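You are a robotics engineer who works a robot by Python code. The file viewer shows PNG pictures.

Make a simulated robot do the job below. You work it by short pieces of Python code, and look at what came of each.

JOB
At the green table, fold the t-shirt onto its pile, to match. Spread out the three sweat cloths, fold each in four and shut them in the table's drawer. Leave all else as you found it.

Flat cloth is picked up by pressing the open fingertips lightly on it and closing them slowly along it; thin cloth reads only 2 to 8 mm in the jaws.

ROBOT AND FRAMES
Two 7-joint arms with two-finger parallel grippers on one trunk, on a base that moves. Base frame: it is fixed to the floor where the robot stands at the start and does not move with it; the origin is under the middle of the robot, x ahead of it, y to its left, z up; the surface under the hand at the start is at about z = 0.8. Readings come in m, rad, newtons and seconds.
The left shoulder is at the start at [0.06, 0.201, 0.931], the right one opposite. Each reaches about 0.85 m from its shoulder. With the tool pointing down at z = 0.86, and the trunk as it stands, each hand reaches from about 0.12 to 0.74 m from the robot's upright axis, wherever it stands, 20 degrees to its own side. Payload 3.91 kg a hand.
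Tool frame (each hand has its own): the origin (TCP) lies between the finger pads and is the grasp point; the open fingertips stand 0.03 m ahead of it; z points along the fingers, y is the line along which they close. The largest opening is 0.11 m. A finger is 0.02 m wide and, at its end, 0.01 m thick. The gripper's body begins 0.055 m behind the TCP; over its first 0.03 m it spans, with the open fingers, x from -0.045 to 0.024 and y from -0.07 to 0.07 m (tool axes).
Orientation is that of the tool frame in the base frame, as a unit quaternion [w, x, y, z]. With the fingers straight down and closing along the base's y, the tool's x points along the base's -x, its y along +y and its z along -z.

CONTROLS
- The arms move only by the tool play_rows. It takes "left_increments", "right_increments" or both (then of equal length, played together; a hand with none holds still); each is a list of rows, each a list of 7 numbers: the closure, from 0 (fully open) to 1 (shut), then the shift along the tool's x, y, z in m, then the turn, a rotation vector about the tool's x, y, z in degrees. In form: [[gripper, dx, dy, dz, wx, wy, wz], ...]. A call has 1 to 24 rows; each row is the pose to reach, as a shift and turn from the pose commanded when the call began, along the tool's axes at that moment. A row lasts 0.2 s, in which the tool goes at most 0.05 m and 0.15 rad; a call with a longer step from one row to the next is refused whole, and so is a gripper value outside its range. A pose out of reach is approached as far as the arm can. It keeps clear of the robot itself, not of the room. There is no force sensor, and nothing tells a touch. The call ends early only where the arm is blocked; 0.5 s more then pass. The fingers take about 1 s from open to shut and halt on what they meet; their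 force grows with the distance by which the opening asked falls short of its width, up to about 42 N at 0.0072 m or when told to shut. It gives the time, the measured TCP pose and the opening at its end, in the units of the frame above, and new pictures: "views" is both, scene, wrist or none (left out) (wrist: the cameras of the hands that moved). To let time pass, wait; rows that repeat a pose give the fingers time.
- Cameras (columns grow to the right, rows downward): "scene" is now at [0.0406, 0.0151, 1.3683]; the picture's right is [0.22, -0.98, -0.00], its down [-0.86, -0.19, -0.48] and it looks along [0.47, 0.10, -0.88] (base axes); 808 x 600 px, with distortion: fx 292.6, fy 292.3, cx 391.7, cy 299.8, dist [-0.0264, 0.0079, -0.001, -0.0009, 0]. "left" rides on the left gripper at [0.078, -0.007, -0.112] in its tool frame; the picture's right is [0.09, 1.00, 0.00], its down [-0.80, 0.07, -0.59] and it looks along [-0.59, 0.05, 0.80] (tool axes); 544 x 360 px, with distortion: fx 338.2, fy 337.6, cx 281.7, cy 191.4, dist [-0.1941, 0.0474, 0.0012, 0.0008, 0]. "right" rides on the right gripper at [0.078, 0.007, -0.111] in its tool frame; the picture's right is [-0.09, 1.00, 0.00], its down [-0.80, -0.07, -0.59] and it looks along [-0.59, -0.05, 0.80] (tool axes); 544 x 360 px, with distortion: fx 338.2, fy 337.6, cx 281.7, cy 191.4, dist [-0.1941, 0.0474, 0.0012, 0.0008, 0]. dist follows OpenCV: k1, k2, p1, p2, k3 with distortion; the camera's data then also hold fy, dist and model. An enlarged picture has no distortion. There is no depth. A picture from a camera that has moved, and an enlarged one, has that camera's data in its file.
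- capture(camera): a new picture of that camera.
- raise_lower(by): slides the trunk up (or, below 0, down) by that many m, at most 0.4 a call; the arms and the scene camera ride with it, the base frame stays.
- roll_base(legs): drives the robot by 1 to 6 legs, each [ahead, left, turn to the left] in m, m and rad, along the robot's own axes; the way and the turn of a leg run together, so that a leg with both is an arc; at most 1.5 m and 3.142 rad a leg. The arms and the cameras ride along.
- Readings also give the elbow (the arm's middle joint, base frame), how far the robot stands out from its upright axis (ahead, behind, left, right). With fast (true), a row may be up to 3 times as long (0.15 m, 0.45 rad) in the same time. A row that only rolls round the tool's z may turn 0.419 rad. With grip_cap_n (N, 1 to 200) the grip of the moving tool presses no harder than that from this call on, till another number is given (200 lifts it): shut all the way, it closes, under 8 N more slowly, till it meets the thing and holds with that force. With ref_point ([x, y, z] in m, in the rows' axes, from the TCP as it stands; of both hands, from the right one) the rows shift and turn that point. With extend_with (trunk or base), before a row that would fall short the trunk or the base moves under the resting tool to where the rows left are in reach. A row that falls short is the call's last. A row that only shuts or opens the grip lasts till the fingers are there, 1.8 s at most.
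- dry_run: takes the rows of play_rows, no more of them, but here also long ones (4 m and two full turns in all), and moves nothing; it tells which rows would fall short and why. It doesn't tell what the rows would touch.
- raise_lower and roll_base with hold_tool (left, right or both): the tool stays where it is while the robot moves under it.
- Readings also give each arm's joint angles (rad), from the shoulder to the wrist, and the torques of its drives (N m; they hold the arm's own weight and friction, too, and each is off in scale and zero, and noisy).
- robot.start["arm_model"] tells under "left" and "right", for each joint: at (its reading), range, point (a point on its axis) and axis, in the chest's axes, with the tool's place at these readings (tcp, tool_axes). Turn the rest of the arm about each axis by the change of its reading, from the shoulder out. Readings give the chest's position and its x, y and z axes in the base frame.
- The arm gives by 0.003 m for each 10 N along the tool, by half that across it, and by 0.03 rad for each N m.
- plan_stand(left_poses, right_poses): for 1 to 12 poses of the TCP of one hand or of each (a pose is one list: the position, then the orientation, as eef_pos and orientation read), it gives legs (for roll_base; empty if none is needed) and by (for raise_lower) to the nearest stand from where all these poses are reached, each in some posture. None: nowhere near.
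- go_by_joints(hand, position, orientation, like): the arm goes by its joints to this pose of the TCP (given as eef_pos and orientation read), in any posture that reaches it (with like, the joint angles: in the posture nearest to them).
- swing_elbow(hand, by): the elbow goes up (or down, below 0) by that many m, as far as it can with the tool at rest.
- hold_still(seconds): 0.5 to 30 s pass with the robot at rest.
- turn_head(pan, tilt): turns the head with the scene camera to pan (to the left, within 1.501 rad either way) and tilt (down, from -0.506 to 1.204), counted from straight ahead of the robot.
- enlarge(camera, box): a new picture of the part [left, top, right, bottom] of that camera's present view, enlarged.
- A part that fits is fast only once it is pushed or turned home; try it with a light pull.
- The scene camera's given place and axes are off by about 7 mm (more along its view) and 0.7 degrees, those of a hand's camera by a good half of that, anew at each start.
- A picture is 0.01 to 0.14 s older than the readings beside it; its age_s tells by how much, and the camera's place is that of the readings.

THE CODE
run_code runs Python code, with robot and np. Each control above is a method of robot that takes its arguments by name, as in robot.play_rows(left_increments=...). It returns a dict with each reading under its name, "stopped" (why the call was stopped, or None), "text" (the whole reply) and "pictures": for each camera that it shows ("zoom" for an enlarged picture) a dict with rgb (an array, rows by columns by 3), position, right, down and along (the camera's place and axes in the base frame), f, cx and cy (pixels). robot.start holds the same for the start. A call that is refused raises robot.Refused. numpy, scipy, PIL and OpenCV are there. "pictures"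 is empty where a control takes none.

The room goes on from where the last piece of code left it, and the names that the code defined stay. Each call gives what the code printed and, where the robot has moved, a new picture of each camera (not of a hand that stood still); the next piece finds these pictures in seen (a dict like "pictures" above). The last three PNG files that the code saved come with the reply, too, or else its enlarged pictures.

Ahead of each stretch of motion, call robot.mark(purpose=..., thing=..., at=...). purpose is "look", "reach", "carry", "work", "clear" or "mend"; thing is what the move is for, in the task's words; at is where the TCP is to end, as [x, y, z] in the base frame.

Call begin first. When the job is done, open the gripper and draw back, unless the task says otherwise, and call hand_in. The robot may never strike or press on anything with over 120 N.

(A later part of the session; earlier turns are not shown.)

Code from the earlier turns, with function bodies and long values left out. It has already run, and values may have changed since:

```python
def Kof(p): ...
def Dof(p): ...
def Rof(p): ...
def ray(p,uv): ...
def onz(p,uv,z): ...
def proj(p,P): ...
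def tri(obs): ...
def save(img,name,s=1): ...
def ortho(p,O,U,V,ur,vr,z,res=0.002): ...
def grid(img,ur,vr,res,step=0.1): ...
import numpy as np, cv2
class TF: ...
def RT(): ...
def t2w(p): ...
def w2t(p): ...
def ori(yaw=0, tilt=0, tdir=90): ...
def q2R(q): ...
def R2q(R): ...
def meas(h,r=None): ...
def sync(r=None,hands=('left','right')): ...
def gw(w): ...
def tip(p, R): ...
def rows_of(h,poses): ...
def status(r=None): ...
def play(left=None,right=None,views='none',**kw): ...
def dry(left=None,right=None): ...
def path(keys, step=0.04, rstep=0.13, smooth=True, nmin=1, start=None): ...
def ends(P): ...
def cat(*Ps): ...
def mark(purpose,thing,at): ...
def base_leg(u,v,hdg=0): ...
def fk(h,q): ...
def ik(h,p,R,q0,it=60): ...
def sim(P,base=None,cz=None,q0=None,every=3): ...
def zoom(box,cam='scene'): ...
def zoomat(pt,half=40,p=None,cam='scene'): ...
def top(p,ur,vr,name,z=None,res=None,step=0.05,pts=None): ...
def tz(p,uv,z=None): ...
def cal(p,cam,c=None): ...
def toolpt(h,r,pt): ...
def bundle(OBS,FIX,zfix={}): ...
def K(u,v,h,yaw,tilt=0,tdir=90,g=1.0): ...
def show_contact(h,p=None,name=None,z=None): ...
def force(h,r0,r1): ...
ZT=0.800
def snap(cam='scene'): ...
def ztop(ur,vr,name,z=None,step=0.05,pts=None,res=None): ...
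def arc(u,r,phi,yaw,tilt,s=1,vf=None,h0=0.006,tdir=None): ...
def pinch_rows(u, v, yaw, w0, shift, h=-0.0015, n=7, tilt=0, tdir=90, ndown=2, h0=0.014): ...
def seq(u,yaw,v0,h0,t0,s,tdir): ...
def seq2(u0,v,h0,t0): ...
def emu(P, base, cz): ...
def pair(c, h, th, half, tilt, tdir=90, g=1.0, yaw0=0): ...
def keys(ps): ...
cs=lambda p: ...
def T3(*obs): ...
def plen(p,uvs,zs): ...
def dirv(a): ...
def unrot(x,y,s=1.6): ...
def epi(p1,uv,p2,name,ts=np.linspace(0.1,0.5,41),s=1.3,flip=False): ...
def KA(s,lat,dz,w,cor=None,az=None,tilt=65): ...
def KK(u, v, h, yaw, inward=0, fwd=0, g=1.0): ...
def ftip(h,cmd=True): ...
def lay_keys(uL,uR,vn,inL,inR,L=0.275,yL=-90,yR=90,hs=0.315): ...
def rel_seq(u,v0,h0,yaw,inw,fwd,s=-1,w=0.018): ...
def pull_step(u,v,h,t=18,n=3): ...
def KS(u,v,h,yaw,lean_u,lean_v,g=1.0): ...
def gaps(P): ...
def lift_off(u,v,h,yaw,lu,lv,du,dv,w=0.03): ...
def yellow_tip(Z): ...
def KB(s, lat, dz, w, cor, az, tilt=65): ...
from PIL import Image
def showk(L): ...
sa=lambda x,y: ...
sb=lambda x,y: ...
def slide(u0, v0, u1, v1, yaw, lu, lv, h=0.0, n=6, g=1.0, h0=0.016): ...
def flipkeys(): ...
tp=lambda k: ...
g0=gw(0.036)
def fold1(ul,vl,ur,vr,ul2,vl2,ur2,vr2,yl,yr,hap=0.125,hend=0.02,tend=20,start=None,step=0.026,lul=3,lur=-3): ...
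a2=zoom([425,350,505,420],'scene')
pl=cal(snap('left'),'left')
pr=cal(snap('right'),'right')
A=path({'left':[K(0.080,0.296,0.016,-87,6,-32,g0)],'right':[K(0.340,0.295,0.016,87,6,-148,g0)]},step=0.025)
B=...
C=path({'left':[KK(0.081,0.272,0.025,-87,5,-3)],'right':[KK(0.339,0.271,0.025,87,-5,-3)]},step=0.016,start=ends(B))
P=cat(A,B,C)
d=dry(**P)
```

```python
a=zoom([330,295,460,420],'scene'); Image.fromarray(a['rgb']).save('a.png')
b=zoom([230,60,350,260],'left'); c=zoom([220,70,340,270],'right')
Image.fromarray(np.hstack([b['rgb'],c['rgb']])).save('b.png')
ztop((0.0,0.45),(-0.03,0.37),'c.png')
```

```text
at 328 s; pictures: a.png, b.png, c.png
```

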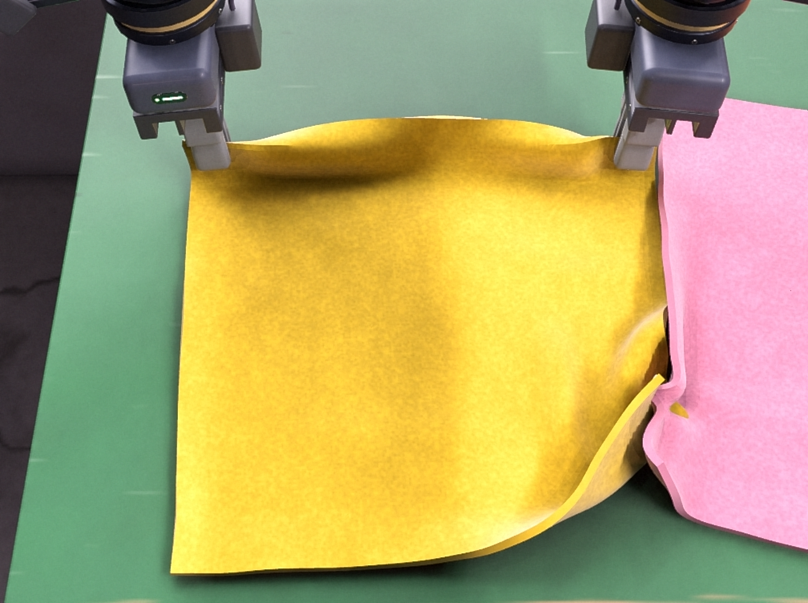

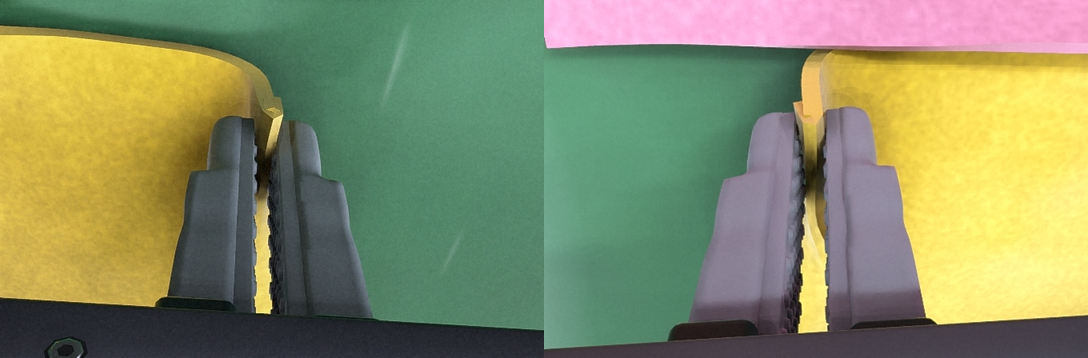

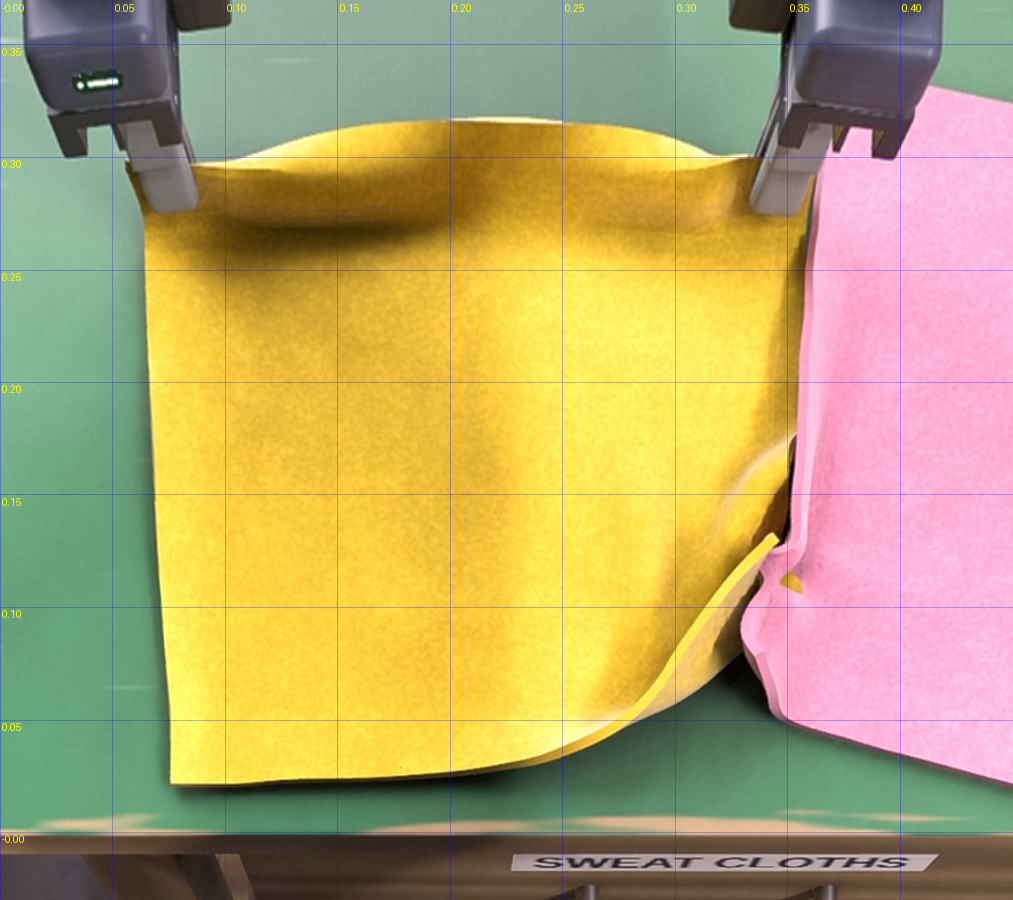

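```python
def fold1(l0,r0,l1,r1,yl,yr,hap=0.125,hl=0.02,hr=0.02,tend=16,start=None,step=0.024,lu=5):
    out={}
    for h,(a,b,y,l,he) in dict(left=(l0,l1,yl,lu,hl),right=(r0,r1,yr,-lu,hr)).items():
        f=lambda s,hh,lv,yy=0:KK(a[0]+(b[0]-a[0])*s,a[1]+(b[1]-a[1])*s,hh,y[0]+(y[1]-y[0])*s,l,lv)
        out[h]=[f(0.25,hap*0.70,0),f(0.47,hap,4),f(0.72,hap*0.74,10),f(0.9,he+0.025,tend-2),f(1,he,tend)]
    return path(out,step=step,start=start)
Fy=fold1((0.081,0.272),(0.339,0.271),(0.090,0.044),(0.348,0.056),(-87,-87),(87,92),hl=0.02,hr=0.03)
d=dry(**Fy); print(len(Fy['left']))
if 'every row is in reach' in d['text']:
    mark('work','yellow sweat cloth: first fold',[0.22,0.05,ZT+0.05])
    r=play(**Fy); status()
    ztop((0.0,0.45),(-0.03,0.37),'c.png')
```

```text
every row is in reach
14
left tcp [0.0858 0.035  0.8483] err mm [-1.6 -0.8 -0.4] deg 0.3 open 0.0038 q [-0.82  0.91 -0.62  2.42 -0.52 -0.27 -0.62] tau [-2.96, -11.24, -0.8, -3.17, 0.03, 0.01]
right tcp [0.3532 0.0477 0.8574] err mm [ 2.6 -0.  -1.3] deg 0.4 open 0.0058 q [ 0.03  0.65  0.09  2.42 -2.17  0.38  0.52] tau [-3.21, -10.15, 2.16, 0.07, -0.12, 0.13]
base uv [ 0.1932 -0.2948] hdg 0.2 chest z 1.0903 t 331.3 stopped None
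at 331 s; pictures: scene, right, left, c.png
```

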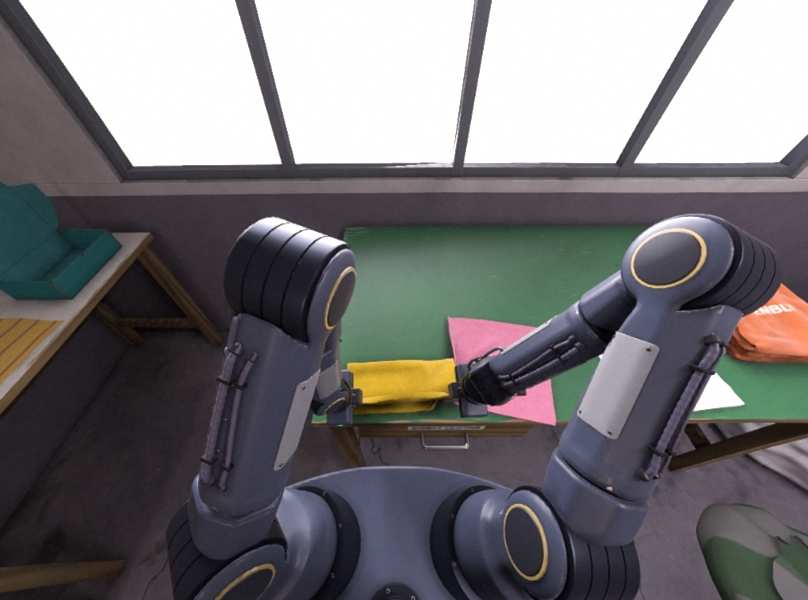

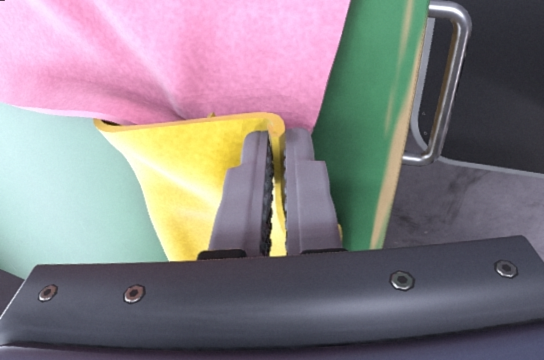

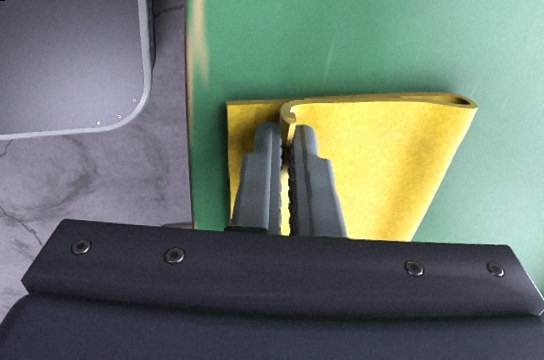

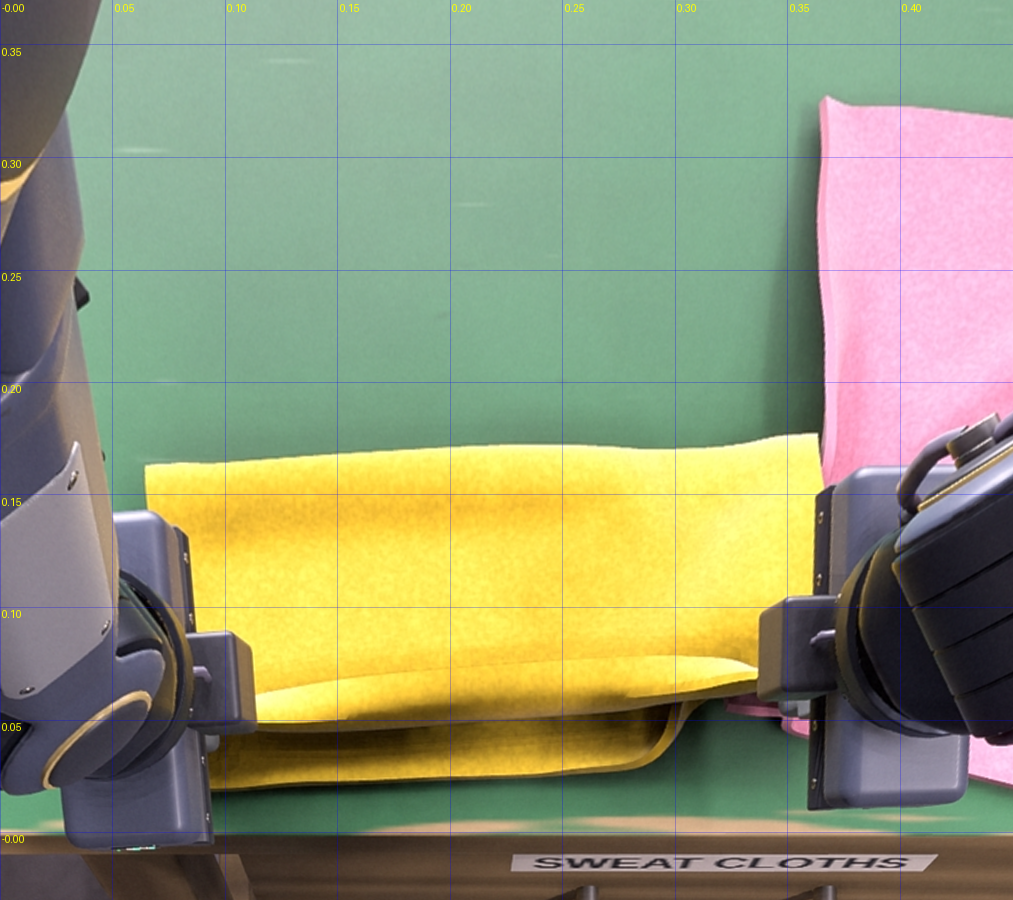

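```python
a=zoom([335,345,475,430],'scene'); Image.fromarray(a['rgb']).save('a.png')
b=zoom([200,70,400,240],'left'); Image.fromarray(b['rgb']).save('b.png')
pl=cal(snap('left'),'left')
for uv,hh in [((227,101),0.004),((280,105),0.012),((477,106),0.012)]: print(tz(pl,uv,ZT+hh))
```

```text
[0.0744 0.018  0.804 ]
[0.0724 0.0408 0.812 ]
[0.0691 0.1608 0.812 ]
at 331 s; pictures: a.png, b.png
```

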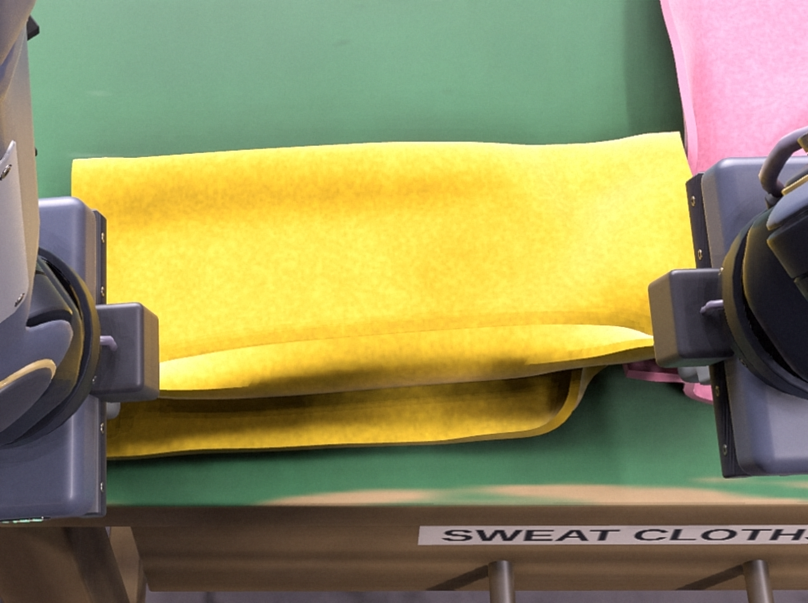

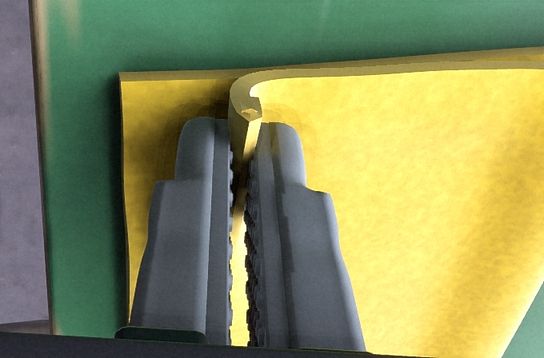

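```python
def tipoff(u,v,h,yaw,lu,t0,t1,du=0,dirv_=(0,-1),axis='v'):
    # tip further, then open with the trailing finger staying put, and lift
    seq=[(0,0,(t0+t1)/2,1.0),(0.001,0,t1,1.0),(0.005,0,t1,gw(0.010)),(0.011,0.001,t1,gw(0.022)),(0.018,0.003,t1,gw(0.028)),(0.027,0.009,t1,gw(0.028)),(0.033,0.03,t1-3,gw(0.028))]
    out=[]
    for i,(s,dh,t,g) in enumerate(seq):
        if axis=='v': out.append(KK(u+du+dirv_[0]*s,v+dirv_[1]*s,h+dh,yaw,lu,t,g))
        else: out.append(KK(u+dirv_[0]*s,v+dirv_[1]*s,h+dh,yaw,t,lu,g))
    return out
g2=gw(0.045)
A={'left':tipoff(0.090,0.044,0.02,-87,5,16,28,du=-0.002),'right':tipoff(0.348,0.056,0.03,92,-5,16,28,du=0.002)}
B=path({'left':[KK(0.086,0.035,0.085,-60,3,16,gw(0.034)),KK(0.088,0.085,0.07,3,3,3,g2)],
        'right':[KK(0.37,0.05,0.105,90,-6,16,gw(0.03)),KK(0.50,0.20,0.13,82,-6,2,g0)]},step=0.04,start=ends(A))
P=cat(A,B); d=dry(**P); sim(P,every=4)
```

```text
every row is in reach
left 0 [0.085 0.033 0.848] [-0.95  1.02 -0.71  2.47 -0.4  -0.47 -0.63] elbow [ 0.15 -0.07  1.34] 
left 4 [0.085 0.012 0.849] [-1.07  1.15 -0.73  2.58 -0.23 -0.69 -0.64] elbow [ 0.2  -0.09  1.31] 
left 5 [0.085 0.003 0.855] [-1.11  1.14 -0.73  2.6  -0.23 -0.68 -0.63] elbow [ 0.2  -0.1   1.32] SHORT 0.002
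left 6 [ 0.085 -0.002  0.877] [-1.14  0.97 -0.78  2.6  -0.34 -0.49 -0.61] elbow [ 0.16 -0.12  1.36] SHORT 0.004
left 8 [0.085 0.013 0.902] [-1.09  0.73 -0.75  2.54 -0.35 -0.18 -0.49] elbow [ 0.09 -0.13  1.4 ] 
left 12 [0.084 0.04  0.914] [-0.92  0.62 -0.63  2.37 -0.18  0.16 -0.28] elbow [ 0.04 -0.12  1.4 ] 
left 16 [0.085 0.065 0.91 ] [-0.83  0.67 -0.61  2.21  0.05  0.33 -0.06] elbow [ 0.05 -0.1   1.39] 
left 19 [0.086 0.083 0.9  ] [-0.76  0.74 -0.61  2.11  0.23  0.43  0.11] elbow [ 0.05 -0.07  1.38] 
right 0 [0.353 0.045 0.858] [ 0.16  0.7   0.21  2.49 -2.41  0.56  0.7 ] elbow [ 0.52 -0.02  1.32] 
right 4 [0.353 0.024 0.859] [ 0.25  0.77  0.29  2.6  -2.61  0.82  0.85] elbow [ 0.53 -0.01  1.3 ] 
right 5 [0.353 0.015 0.865] [ 0.25  0.75  0.31  2.6  -2.56  0.79  0.83] elbow [ 0.53 -0.01  1.31] SHORT 0.010
right 6 [0.353 0.01  0.887] [ 0.17  0.58  0.3   2.6  -2.36  0.61  0.71] elbow [ 0.52 -0.05  1.34] SHORT 0.010
right 8 [0.36  0.023 0.915] [ 0.04  0.38  0.15  2.56 -1.97  0.35  0.36] elbow [ 0.51 -0.11  1.38] 
right 12 [0.391 0.065 0.943] [ 0.18  0.3   0.2   2.32 -0.81  0.42 -0.85] elbow [ 0.52 -0.14  1.39] 
right 16 [0.446 0.133 0.956] [ 0.37  0.41  0.29  1.97 -0.55  0.71 -1.2 ] elbow [ 0.55 -0.11  1.37] 
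right 19 [0.503 0.199 0.96 ] [ 0.43  0.58  0.29  1.6  -0.48  0.96 -1.35] elbow [ 0.56 -0.07  1.33]
at 331 s; pictures: scene
```

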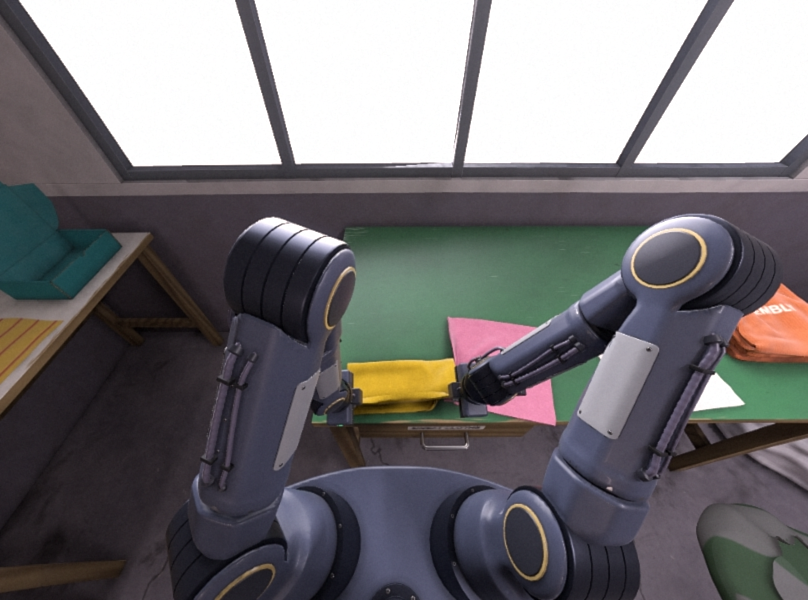

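```python
def tipoff(u,v,h,yaw,lu,t0,t1,du=0):
    seq=[(0,0,(t0+t1)/2,1.0),(0.001,0,t1,1.0),(0.005,0,t1,gw(0.010)),(0.011,0.001,t1,gw(0.022)),(0.018,0.003,t1-3,gw(0.028)),(0.027,0.009,t1-6,gw(0.028)),(0.033,0.03,t1-10,gw(0.028))]
    return [KK(u+du,v-s,h+dh,yaw,lu,t,g) for s,dh,t,g in seq]
A={'left':tipoff(0.090,0.044,0.02,-87,5,16,24,du=-0.002),'right':tipoff(0.348,0.056,0.03,92,-5,16,24,du=0.002)}
B=path({'left':[KK(0.086,0.035,0.085,-60,3,9,gw(0.034)),KK(0.088,0.085,0.07,3,3,3,g2)],
        'right':[KK(0.37,0.05,0.105,90,-6,9,gw(0.03)),KK(0.50,0.20,0.13,82,-6,2,g0)]},step=0.04,start=ends(A))
P=cat(A,B); d=dry(**P)
if 'every row is in reach' in d['text']:
    mark('clear','yellow sweat cloth',[0.088,0.085,ZT+0.10])
    r=play(**P); status()
    ztop((0.0,0.75),(-0.05,0.40),'c.png')
```

```text
every row is in reach
left tcp [0.0856 0.0832 0.9   ] err mm [-0.8 -0.3  0.1] deg 0.2 open 0.0448 q [-0.73  0.71 -0.57  2.12  0.16  0.43  0.17] tau [-3.88, -10.8, -0.29, -5.43, 0.1, 0.11]
right tcp [0.5057 0.1999 0.9588] err mm [ 2.6  0.9 -1. ] deg 0.4 open 0.0362 q [ 0.41  0.57  0.26  1.6  -0.46  0.95 -1.37] tau [-4.53, -14.59, 3.71, -4.36, 0.07, -0.12]
base uv [ 0.1932 -0.2948] hdg 0.1 chest z 1.0902 t 336.9 stopped None
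at 337 s; pictures: scene, right, left, c.png
```

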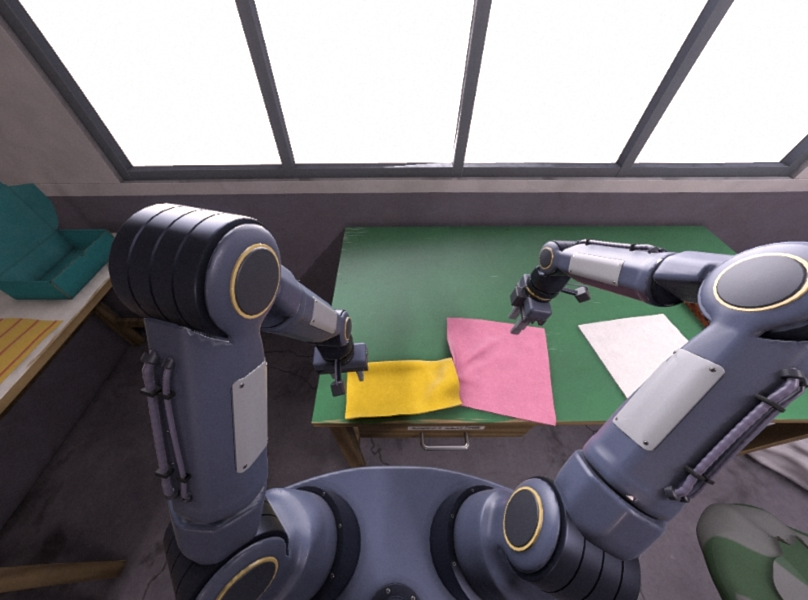

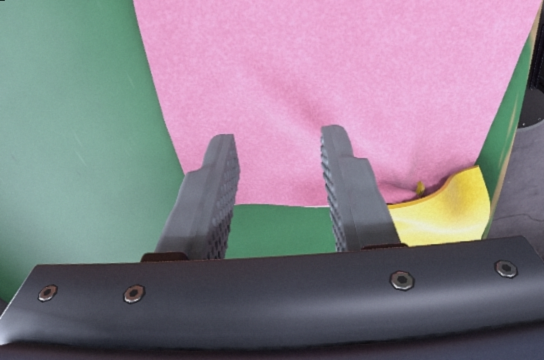

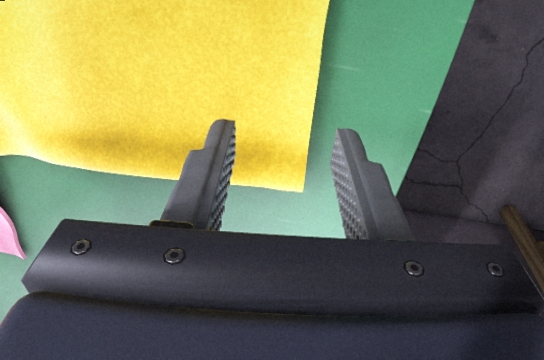

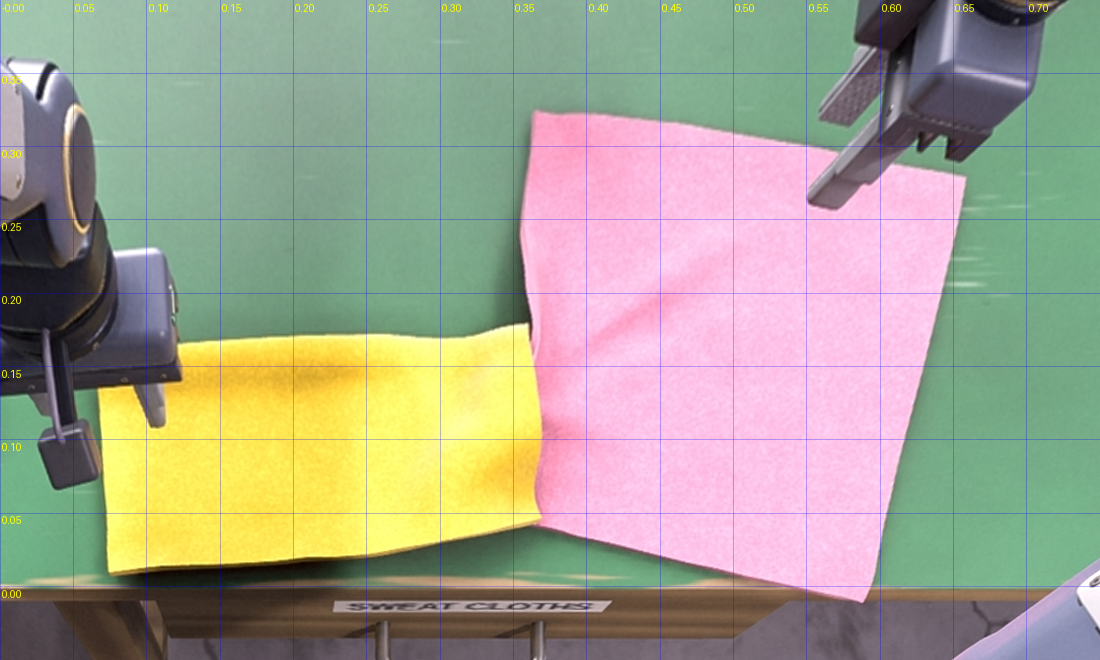

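```python
pl=cal(snap('left'),'left')
for uv in [(304,190),(315,100),(326,10)]: print('L',uv,tz(pl,uv,ZT+0.008))
u0,v0=0.090,0.087
A=path({'left':[K(u0,v0,0.022,3,7,3,g2)]},step=0.025)
B={'left':pinch_rows(u0,v0,3,0.045,(0.0165,0.001),h=0.003,n=7,tilt=7,tdir=3,h0=0.022)}
C=path({'left':[KK(0.118,0.089,0.03,3,5,1)]},step=0.016,start=ends(B))
P=cat(A,B,C); n=len(P['left'])
P['right']=path({'right':[KK(0.635,0.262,0.09,80,-5,-2,g0)]},nmin=n)['right']
d=dry(**P)
if 'every row is in reach' in d['text']:
    mark('reach','yellow sweat cloth',[0.105,0.088,ZT+0.033])
    r=play(**P); status()
    a=zoom([335,345,475,430],'scene'); Image.fromarray(a['rgb']).save('a.png')
```

```text
L (304, 190) [0.0649 0.1587 0.808 ]
L (315, 100) [0.0709 0.0866 0.808 ]
L (326, 10) [0.0751 0.0324 0.808 ]
every row is in reach
left tcp [0.1142 0.0881 0.8598] err mm [-1.2 -0.4 -0.1] deg 0.3 open 0.0071 q [-0.64  0.84 -0.45  2.06  0.23  0.36  0.15] tau [-4.05, -12.14, 0.03, -5.04, 0.14, 0.11]
right tcp [0.6403 0.2647 0.919 ] err mm [ 2.7  1.7 -0.9] deg 0.6 open 0.0362 q [ 0.54  0.89  0.22  0.99 -0.45  1.23 -1.66] tau [-5.23, -18.88, 2.78, -4.35, 0.05, -0.15]
base uv [ 0.1932 -0.2948] hdg 0.1 chest z 1.0901 t 340.6 stopped None
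at 341 s; pictures: scene, right, left, a.png
```

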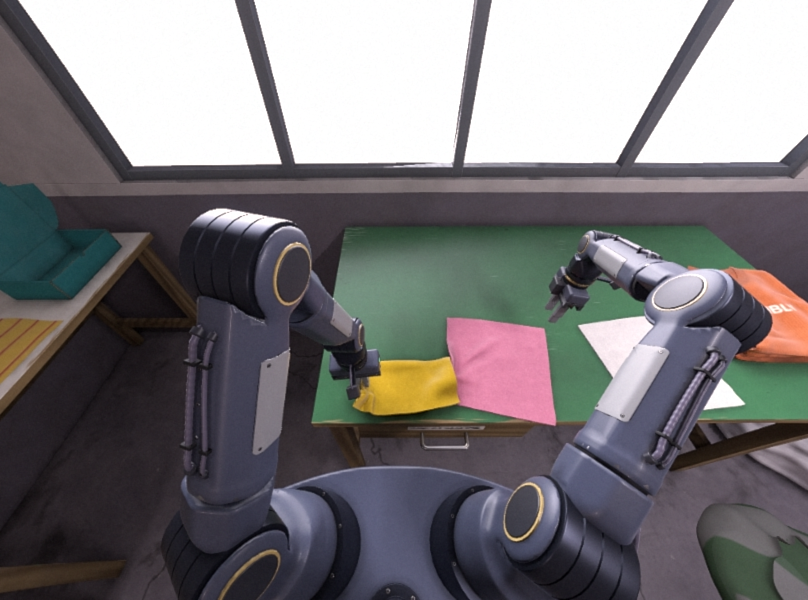

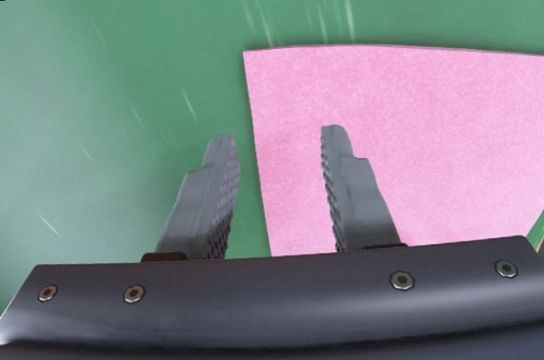

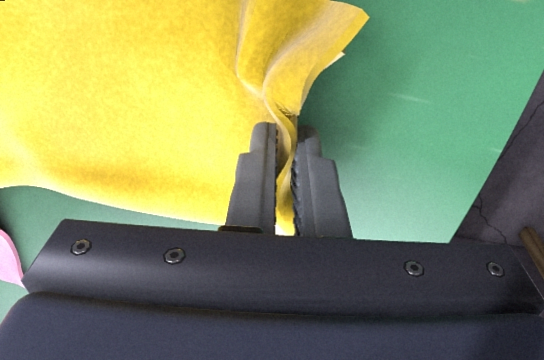

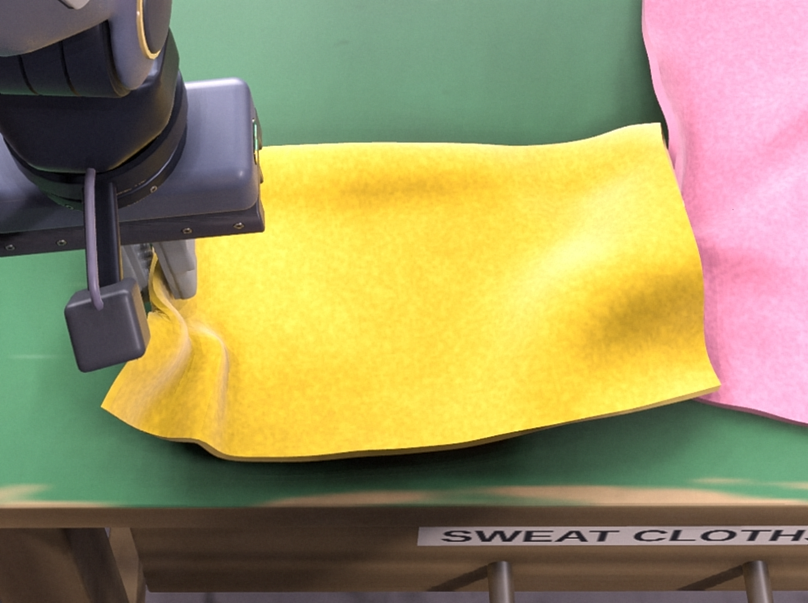

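```python
b=zoom([220,0,400,200],'left'); Image.fromarray(b['rgb']).resize((1088,int(b['rgb'].shape[0]*2)),Image.BICUBIC).save('b.png')
a=zoom([340,365,400,420],'scene'); Image.fromarray(a['rgb']).save('a.png')
pl=cal(snap('left'),'left')
for uv in [(345,55),(368,18),(300,110)]: print(uv,[np.round(tz(pl,uv,ZT+hh)[:2],3) for hh in (0.003,0.01,0.02,0.03)])
```

```text
(345, 55) [array([0.095, 0.049]), array([0.096, 0.048]), array([0.097, 0.045]), array([0.099, 0.043])]
(368, 18) [array([0.089, 0.03 ]), array([0.09, 0.03]), array([0.092, 0.028]), array([0.093, 0.027])]
(300, 110) [array([0.112, 0.082]), array([0.112, 0.079]), array([0.112, 0.075]), array([0.112, 0.07 ])]
at 341 s; pictures: b.png, a.png
```

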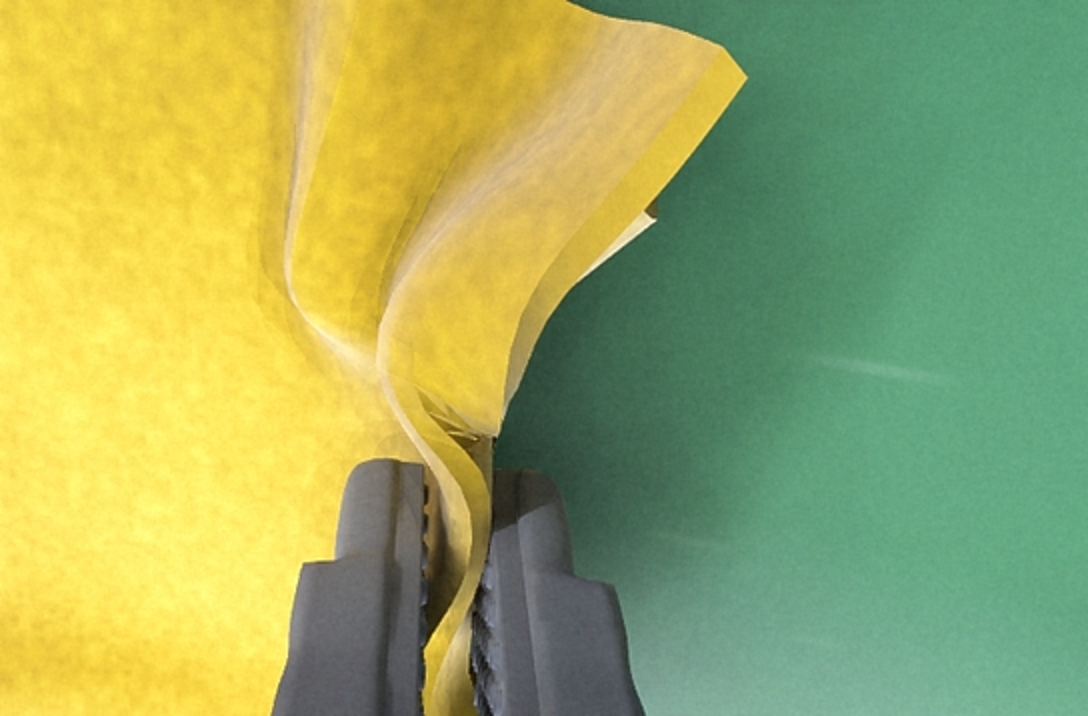

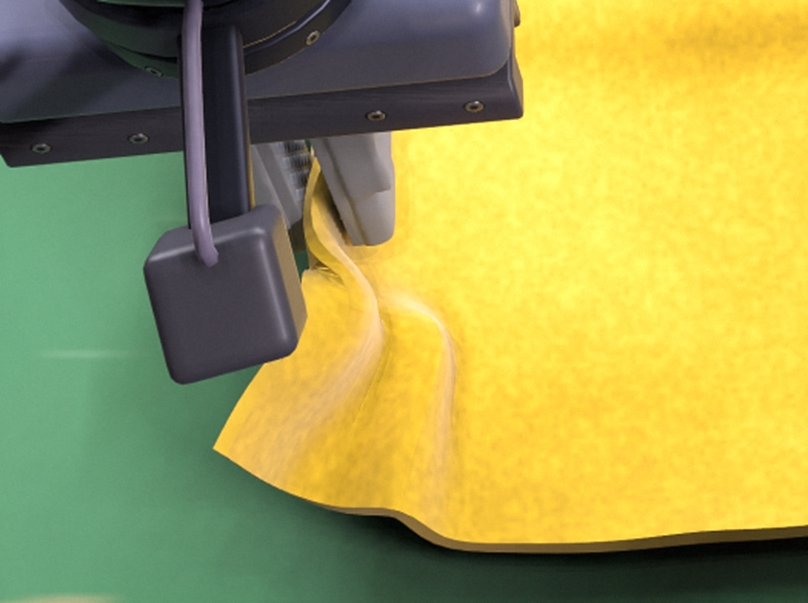

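```python
F2a=path({'left':[KK(0.168,0.093,0.088,3,2,1),KK(0.215,0.096,0.118,3,-3,1)]},step=0.024)
mark('work','yellow sweat cloth: second fold',[0.345,0.104,ZT+0.07])
r=play(**F2a); status()
a=zoom([335,320,475,430],'scene'); Image.fromarray(a['rgb']).save('a.png')
```

```text
left tcp [0.2156 0.0946 0.9478] err mm [-1.  -0.9 -0.2] deg 0.4 open 0.007 q [-1.07  0.87 -0.61  1.8   0.17  0.8   0.52] tau [-3.23, -13.7, -1.29, -6.75, -0.02, 0.13]
right tcp [0.6403 0.2649 0.9188] err mm [ 2.7  1.9 -1.1] deg 0.6 open 0.0362 q [ 0.54  0.89  0.22  0.99 -0.45  1.23 -1.65] tau [-5.62, -18.79, 2.99, -4.59, 0.09, -0.07]
base uv [ 0.1932 -0.2948] hdg 0.1 chest z 1.0902 t 342.9 stopped None
at 343 s; pictures: scene, left, a.png
```

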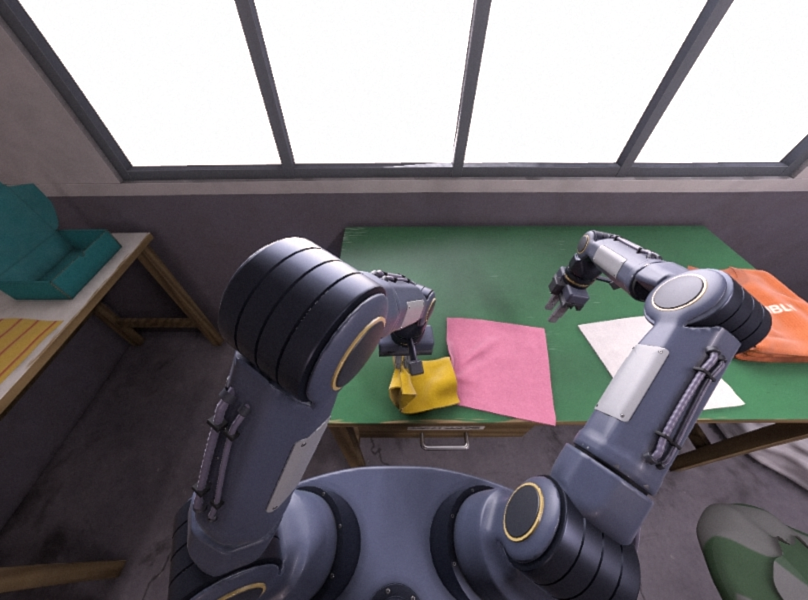

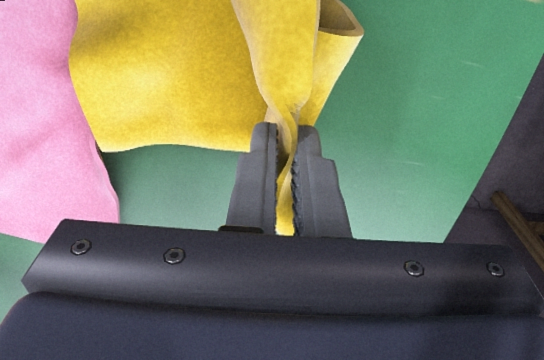

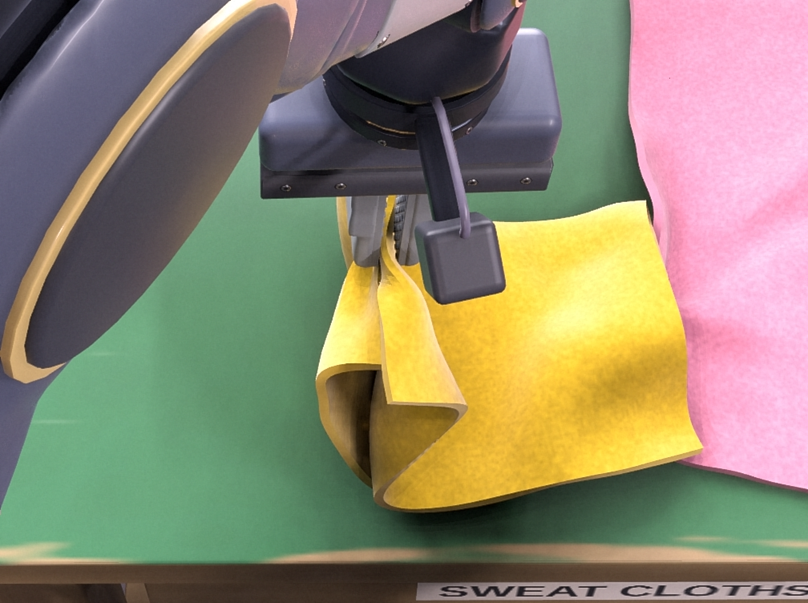

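```python
F2b=path({'left':[KK(0.26,0.098,0.112,3,-16,-3),KK(0.305,0.101,0.085,3,-28,-5)]},step=0.022,rstep=0.11)
F2c=path({'left':[KK(0.340,0.104,0.05,3,-34,-4)]},step=0.022,start=ends(F2b))
d=dry(**cat(F2b,F2c)); sim(cat(F2b,F2c),every=3)
if 'every row is in reach' in d['text']:
    r=play(**F2b); status()
    a=zoom([370,330,490,430],'scene'); Image.fromarray(a['rgb']).save('a.png')
```

```text
every row is in reach
left 0 [0.235 0.097 0.947] [-1.11  0.97 -0.61  1.68  0.15  0.92  0.59] elbow [ 0.16 -0.11  1.36] 
left 3 [0.289 0.101 0.933] [-1.15  1.23 -0.61  1.34  0.12  1.24  0.72] elbow [ 0.22 -0.11  1.3 ] 
left 6 [0.332 0.104 0.899] [-1.14  1.47 -0.59  1.02  0.1   1.47  0.81] elbow [ 0.27 -0.1   1.23] 
left 8 [0.357 0.106 0.875] [-1.11  1.61 -0.59  0.8   0.09  1.59  0.87] elbow [ 0.28 -0.09  1.18] 
left tcp [0.3178 0.1023 0.9114] err mm [-1.2 -1.   0. ] deg 0.2 open 0.0066 q [-1.14  1.38 -0.59  1.14  0.09  1.4   0.79] tau [-4.04, -19.72, -2.33, -6.72, -0.27, 0.61]
right tcp [0.6402 0.265  0.9187] err mm [ 2.6  2.  -1.2] deg 0.6 open 0.0362 q [ 0.53  0.89  0.22  1.   -0.45  1.23 -1.65] tau [-5.55, -18.95, 2.91, -4.45, 0.04, 0.0]
base uv [ 0.1932 -0.2948] hdg 0.2 chest z 1.0902 t 344.6 stopped None
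at 345 s; pictures: scene, left, a.png
```

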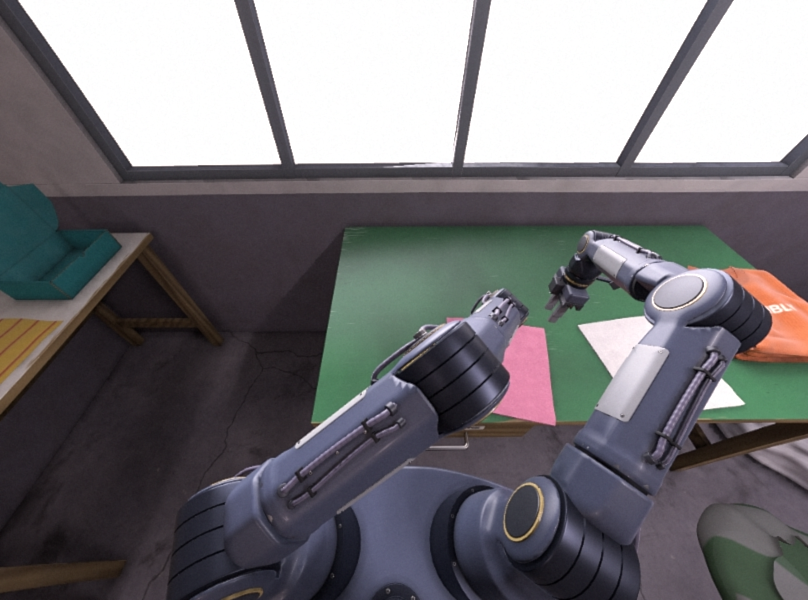

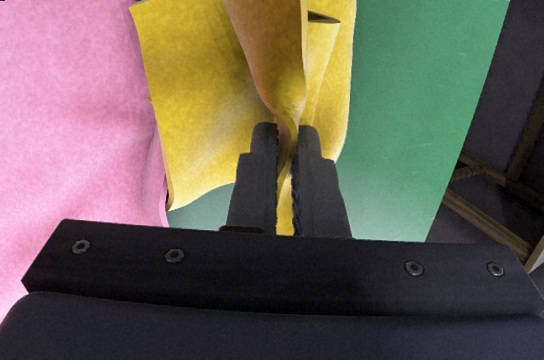

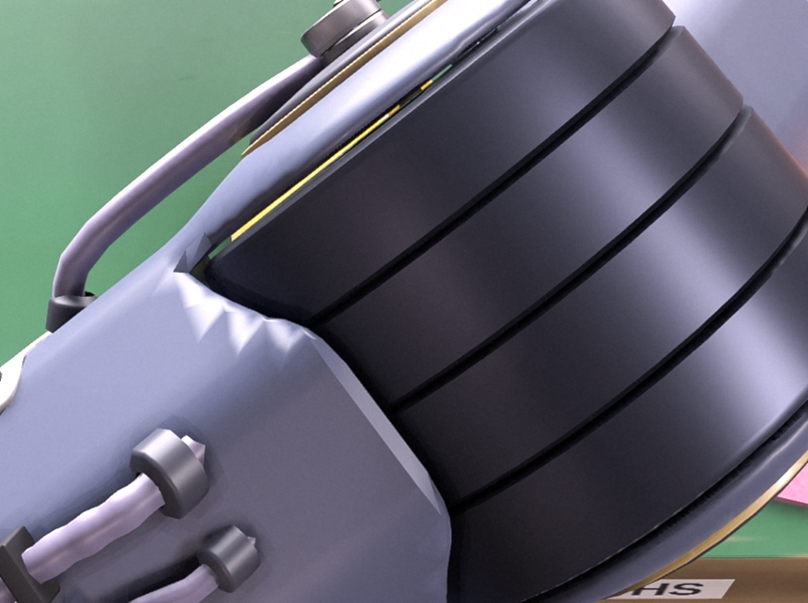

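```python
r=play(**F2c); status()
```

```text
left tcp [0.356  0.1046 0.8745] err mm [-0.8 -1.2 -0.3] deg 0.1 open 0.0066 q [-1.12  1.59 -0.58  0.85  0.08  1.56  0.87] tau [-4.31, -21.14, -2.27, -6.61, -0.32, 0.7]
right tcp [0.6402 0.2651 0.9187] err mm [ 2.6  2.1 -1.2] deg 0.6 open 0.0362 q [ 0.53  0.89  0.22  1.   -0.45  1.23 -1.65] tau [-5.27, -19.02, 3.1, -4.34, 0.06, -0.02]
base uv [ 0.1932 -0.2948] hdg 0.2 chest z 1.0902 t 346.3 stopped None
at 346 s; pictures: scene, left
```

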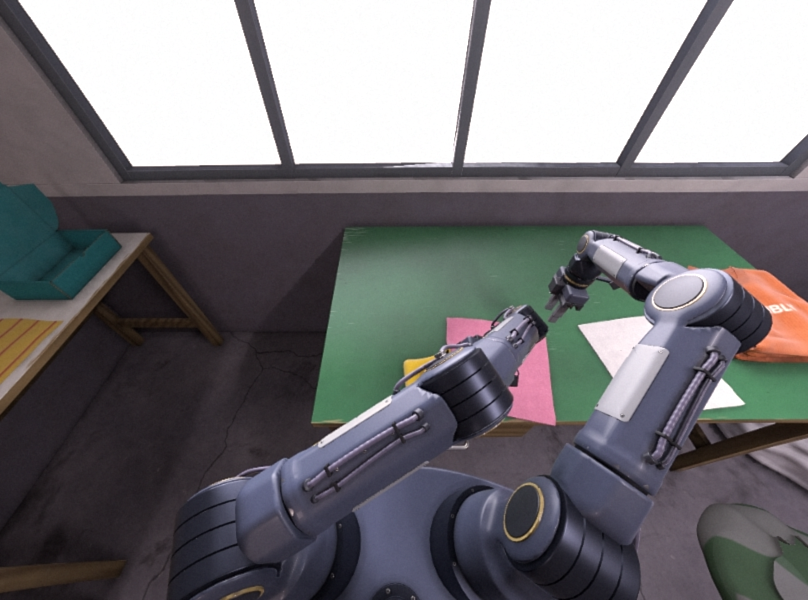

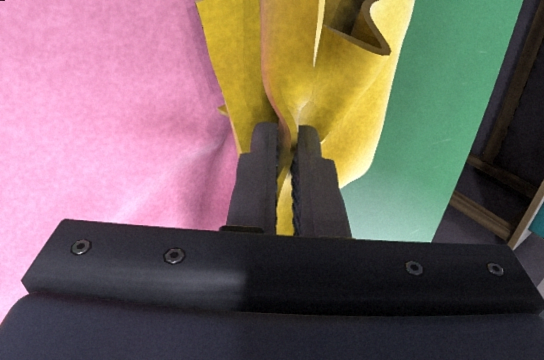

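```python
seq=[(0.003,0,-34,gw(0.014)),(0.009,0.002,-34,gw(0.026)),(0.016,0.006,-32,gw(0.03)),(0.022,0.02,-27,gw(0.03)),(0.02,0.045,-20,gw(0.03))]
A={'left':[KK(0.340+s,0.104,0.05+dh,3,t,-4,g) for s,dh,t,g in seq]}
B=path({'left':[KK(0.345,0.115,0.125,2,-6,-2,gw(0.03)),KK(0.27,0.19,0.13,0,26,6,gw(0.03))]},step=0.04,start=ends(A))
P=cat(A,B); d=dry(**P)
if 'every row is in reach' in d['text']:
    mark('clear','yellow sweat cloth',[0.26,0.19,ZT+0.16])
    r=play(**P); status()
    a=zoom([385,335,490,430],'scene'); Image.fromarray(a['rgb']).save('a.png')
```

```text
every row is in reach
left tcp [0.2558 0.187  0.9577] err mm [-1.1 -0.2  0.9] deg 0.4 open 0.0304 q [-0.58  0.82 -0.23  1.66  0.43  0.57  0.04] tau [-5.26, -14.75, 0.72, -7.24, 0.26, 0.13]
right tcp [0.6402 0.2649 0.9188] err mm [ 2.6  1.8 -1.1] deg 0.6 open 0.0362 q [ 0.54  0.89  0.22  1.   -0.45  1.23 -1.66] tau [-4.81, -18.61, 3.17, -4.35, 0.08, -0.09]
base uv [ 0.1932 -0.2948] hdg 0.1 chest z 1.0906 t 349.2 stopped None
at 349 s; pictures: scene, left, a.png
```

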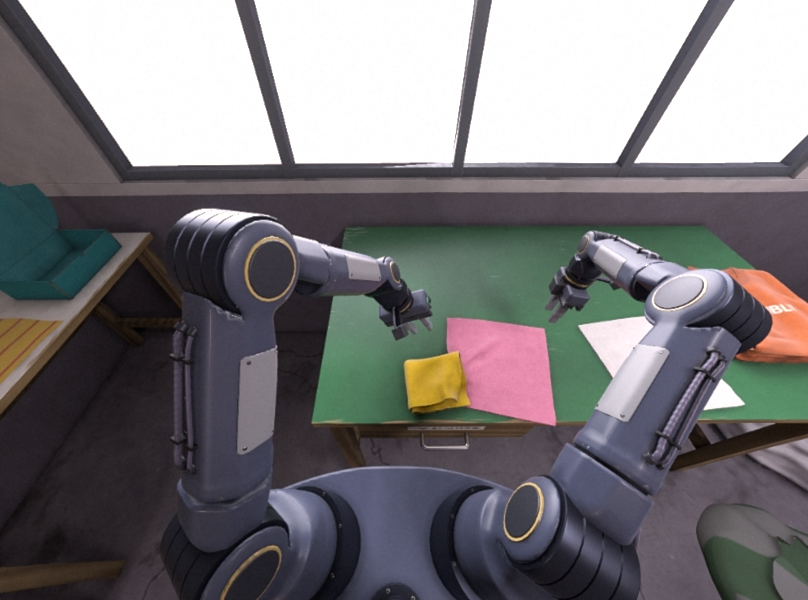

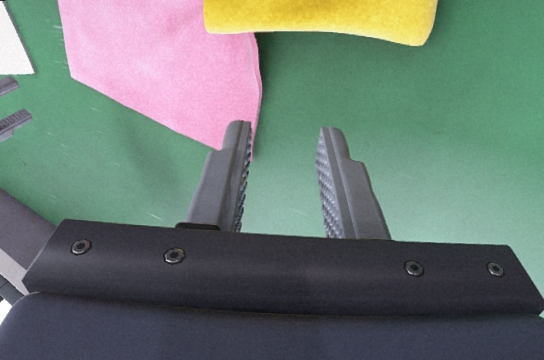

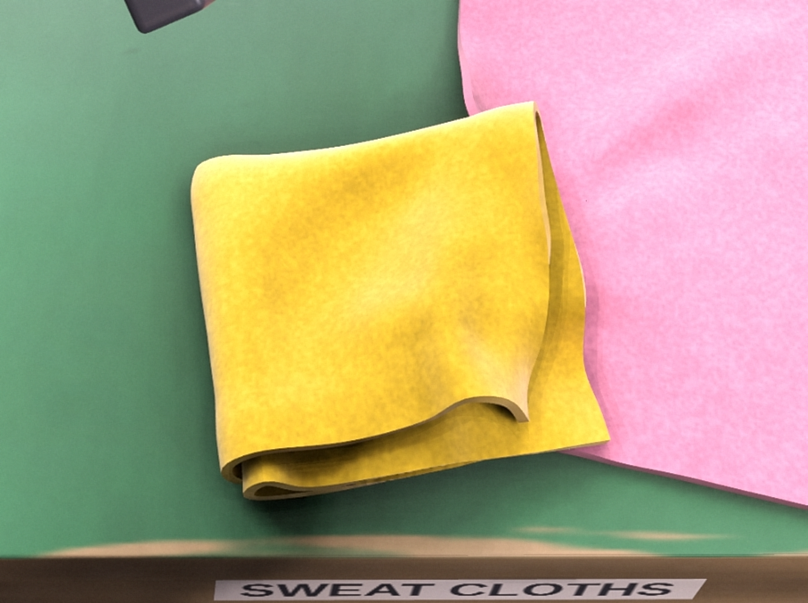

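```python
ca=cal(a,'scene')
for nm,uv,hh in [('fold far',(200,165),0.02),('fold near',(225,475),0.02),('far right',(535,103),0.03),('top corner',(527,420),0.028),('3rd corner',(608,440),0.02),('3rd mid',(585,290),0.035),('top mid',(550,250),0.045)]:
    print(nm,np.round(tz(ca,uv,ZT+hh)[:2],3))
ztop((0.15,0.75),(-0.05,0.40),'c.png')
```

```text
fold far [0.227 0.16 ]
fold near [0.233 0.024]
far right [0.376 0.185]
top corner [0.352 0.043]
3rd corner [0.384 0.038]
3rd mid [0.382 0.094]
top mid [0.368 0.107]
at 349 s; pictures: c.png
```

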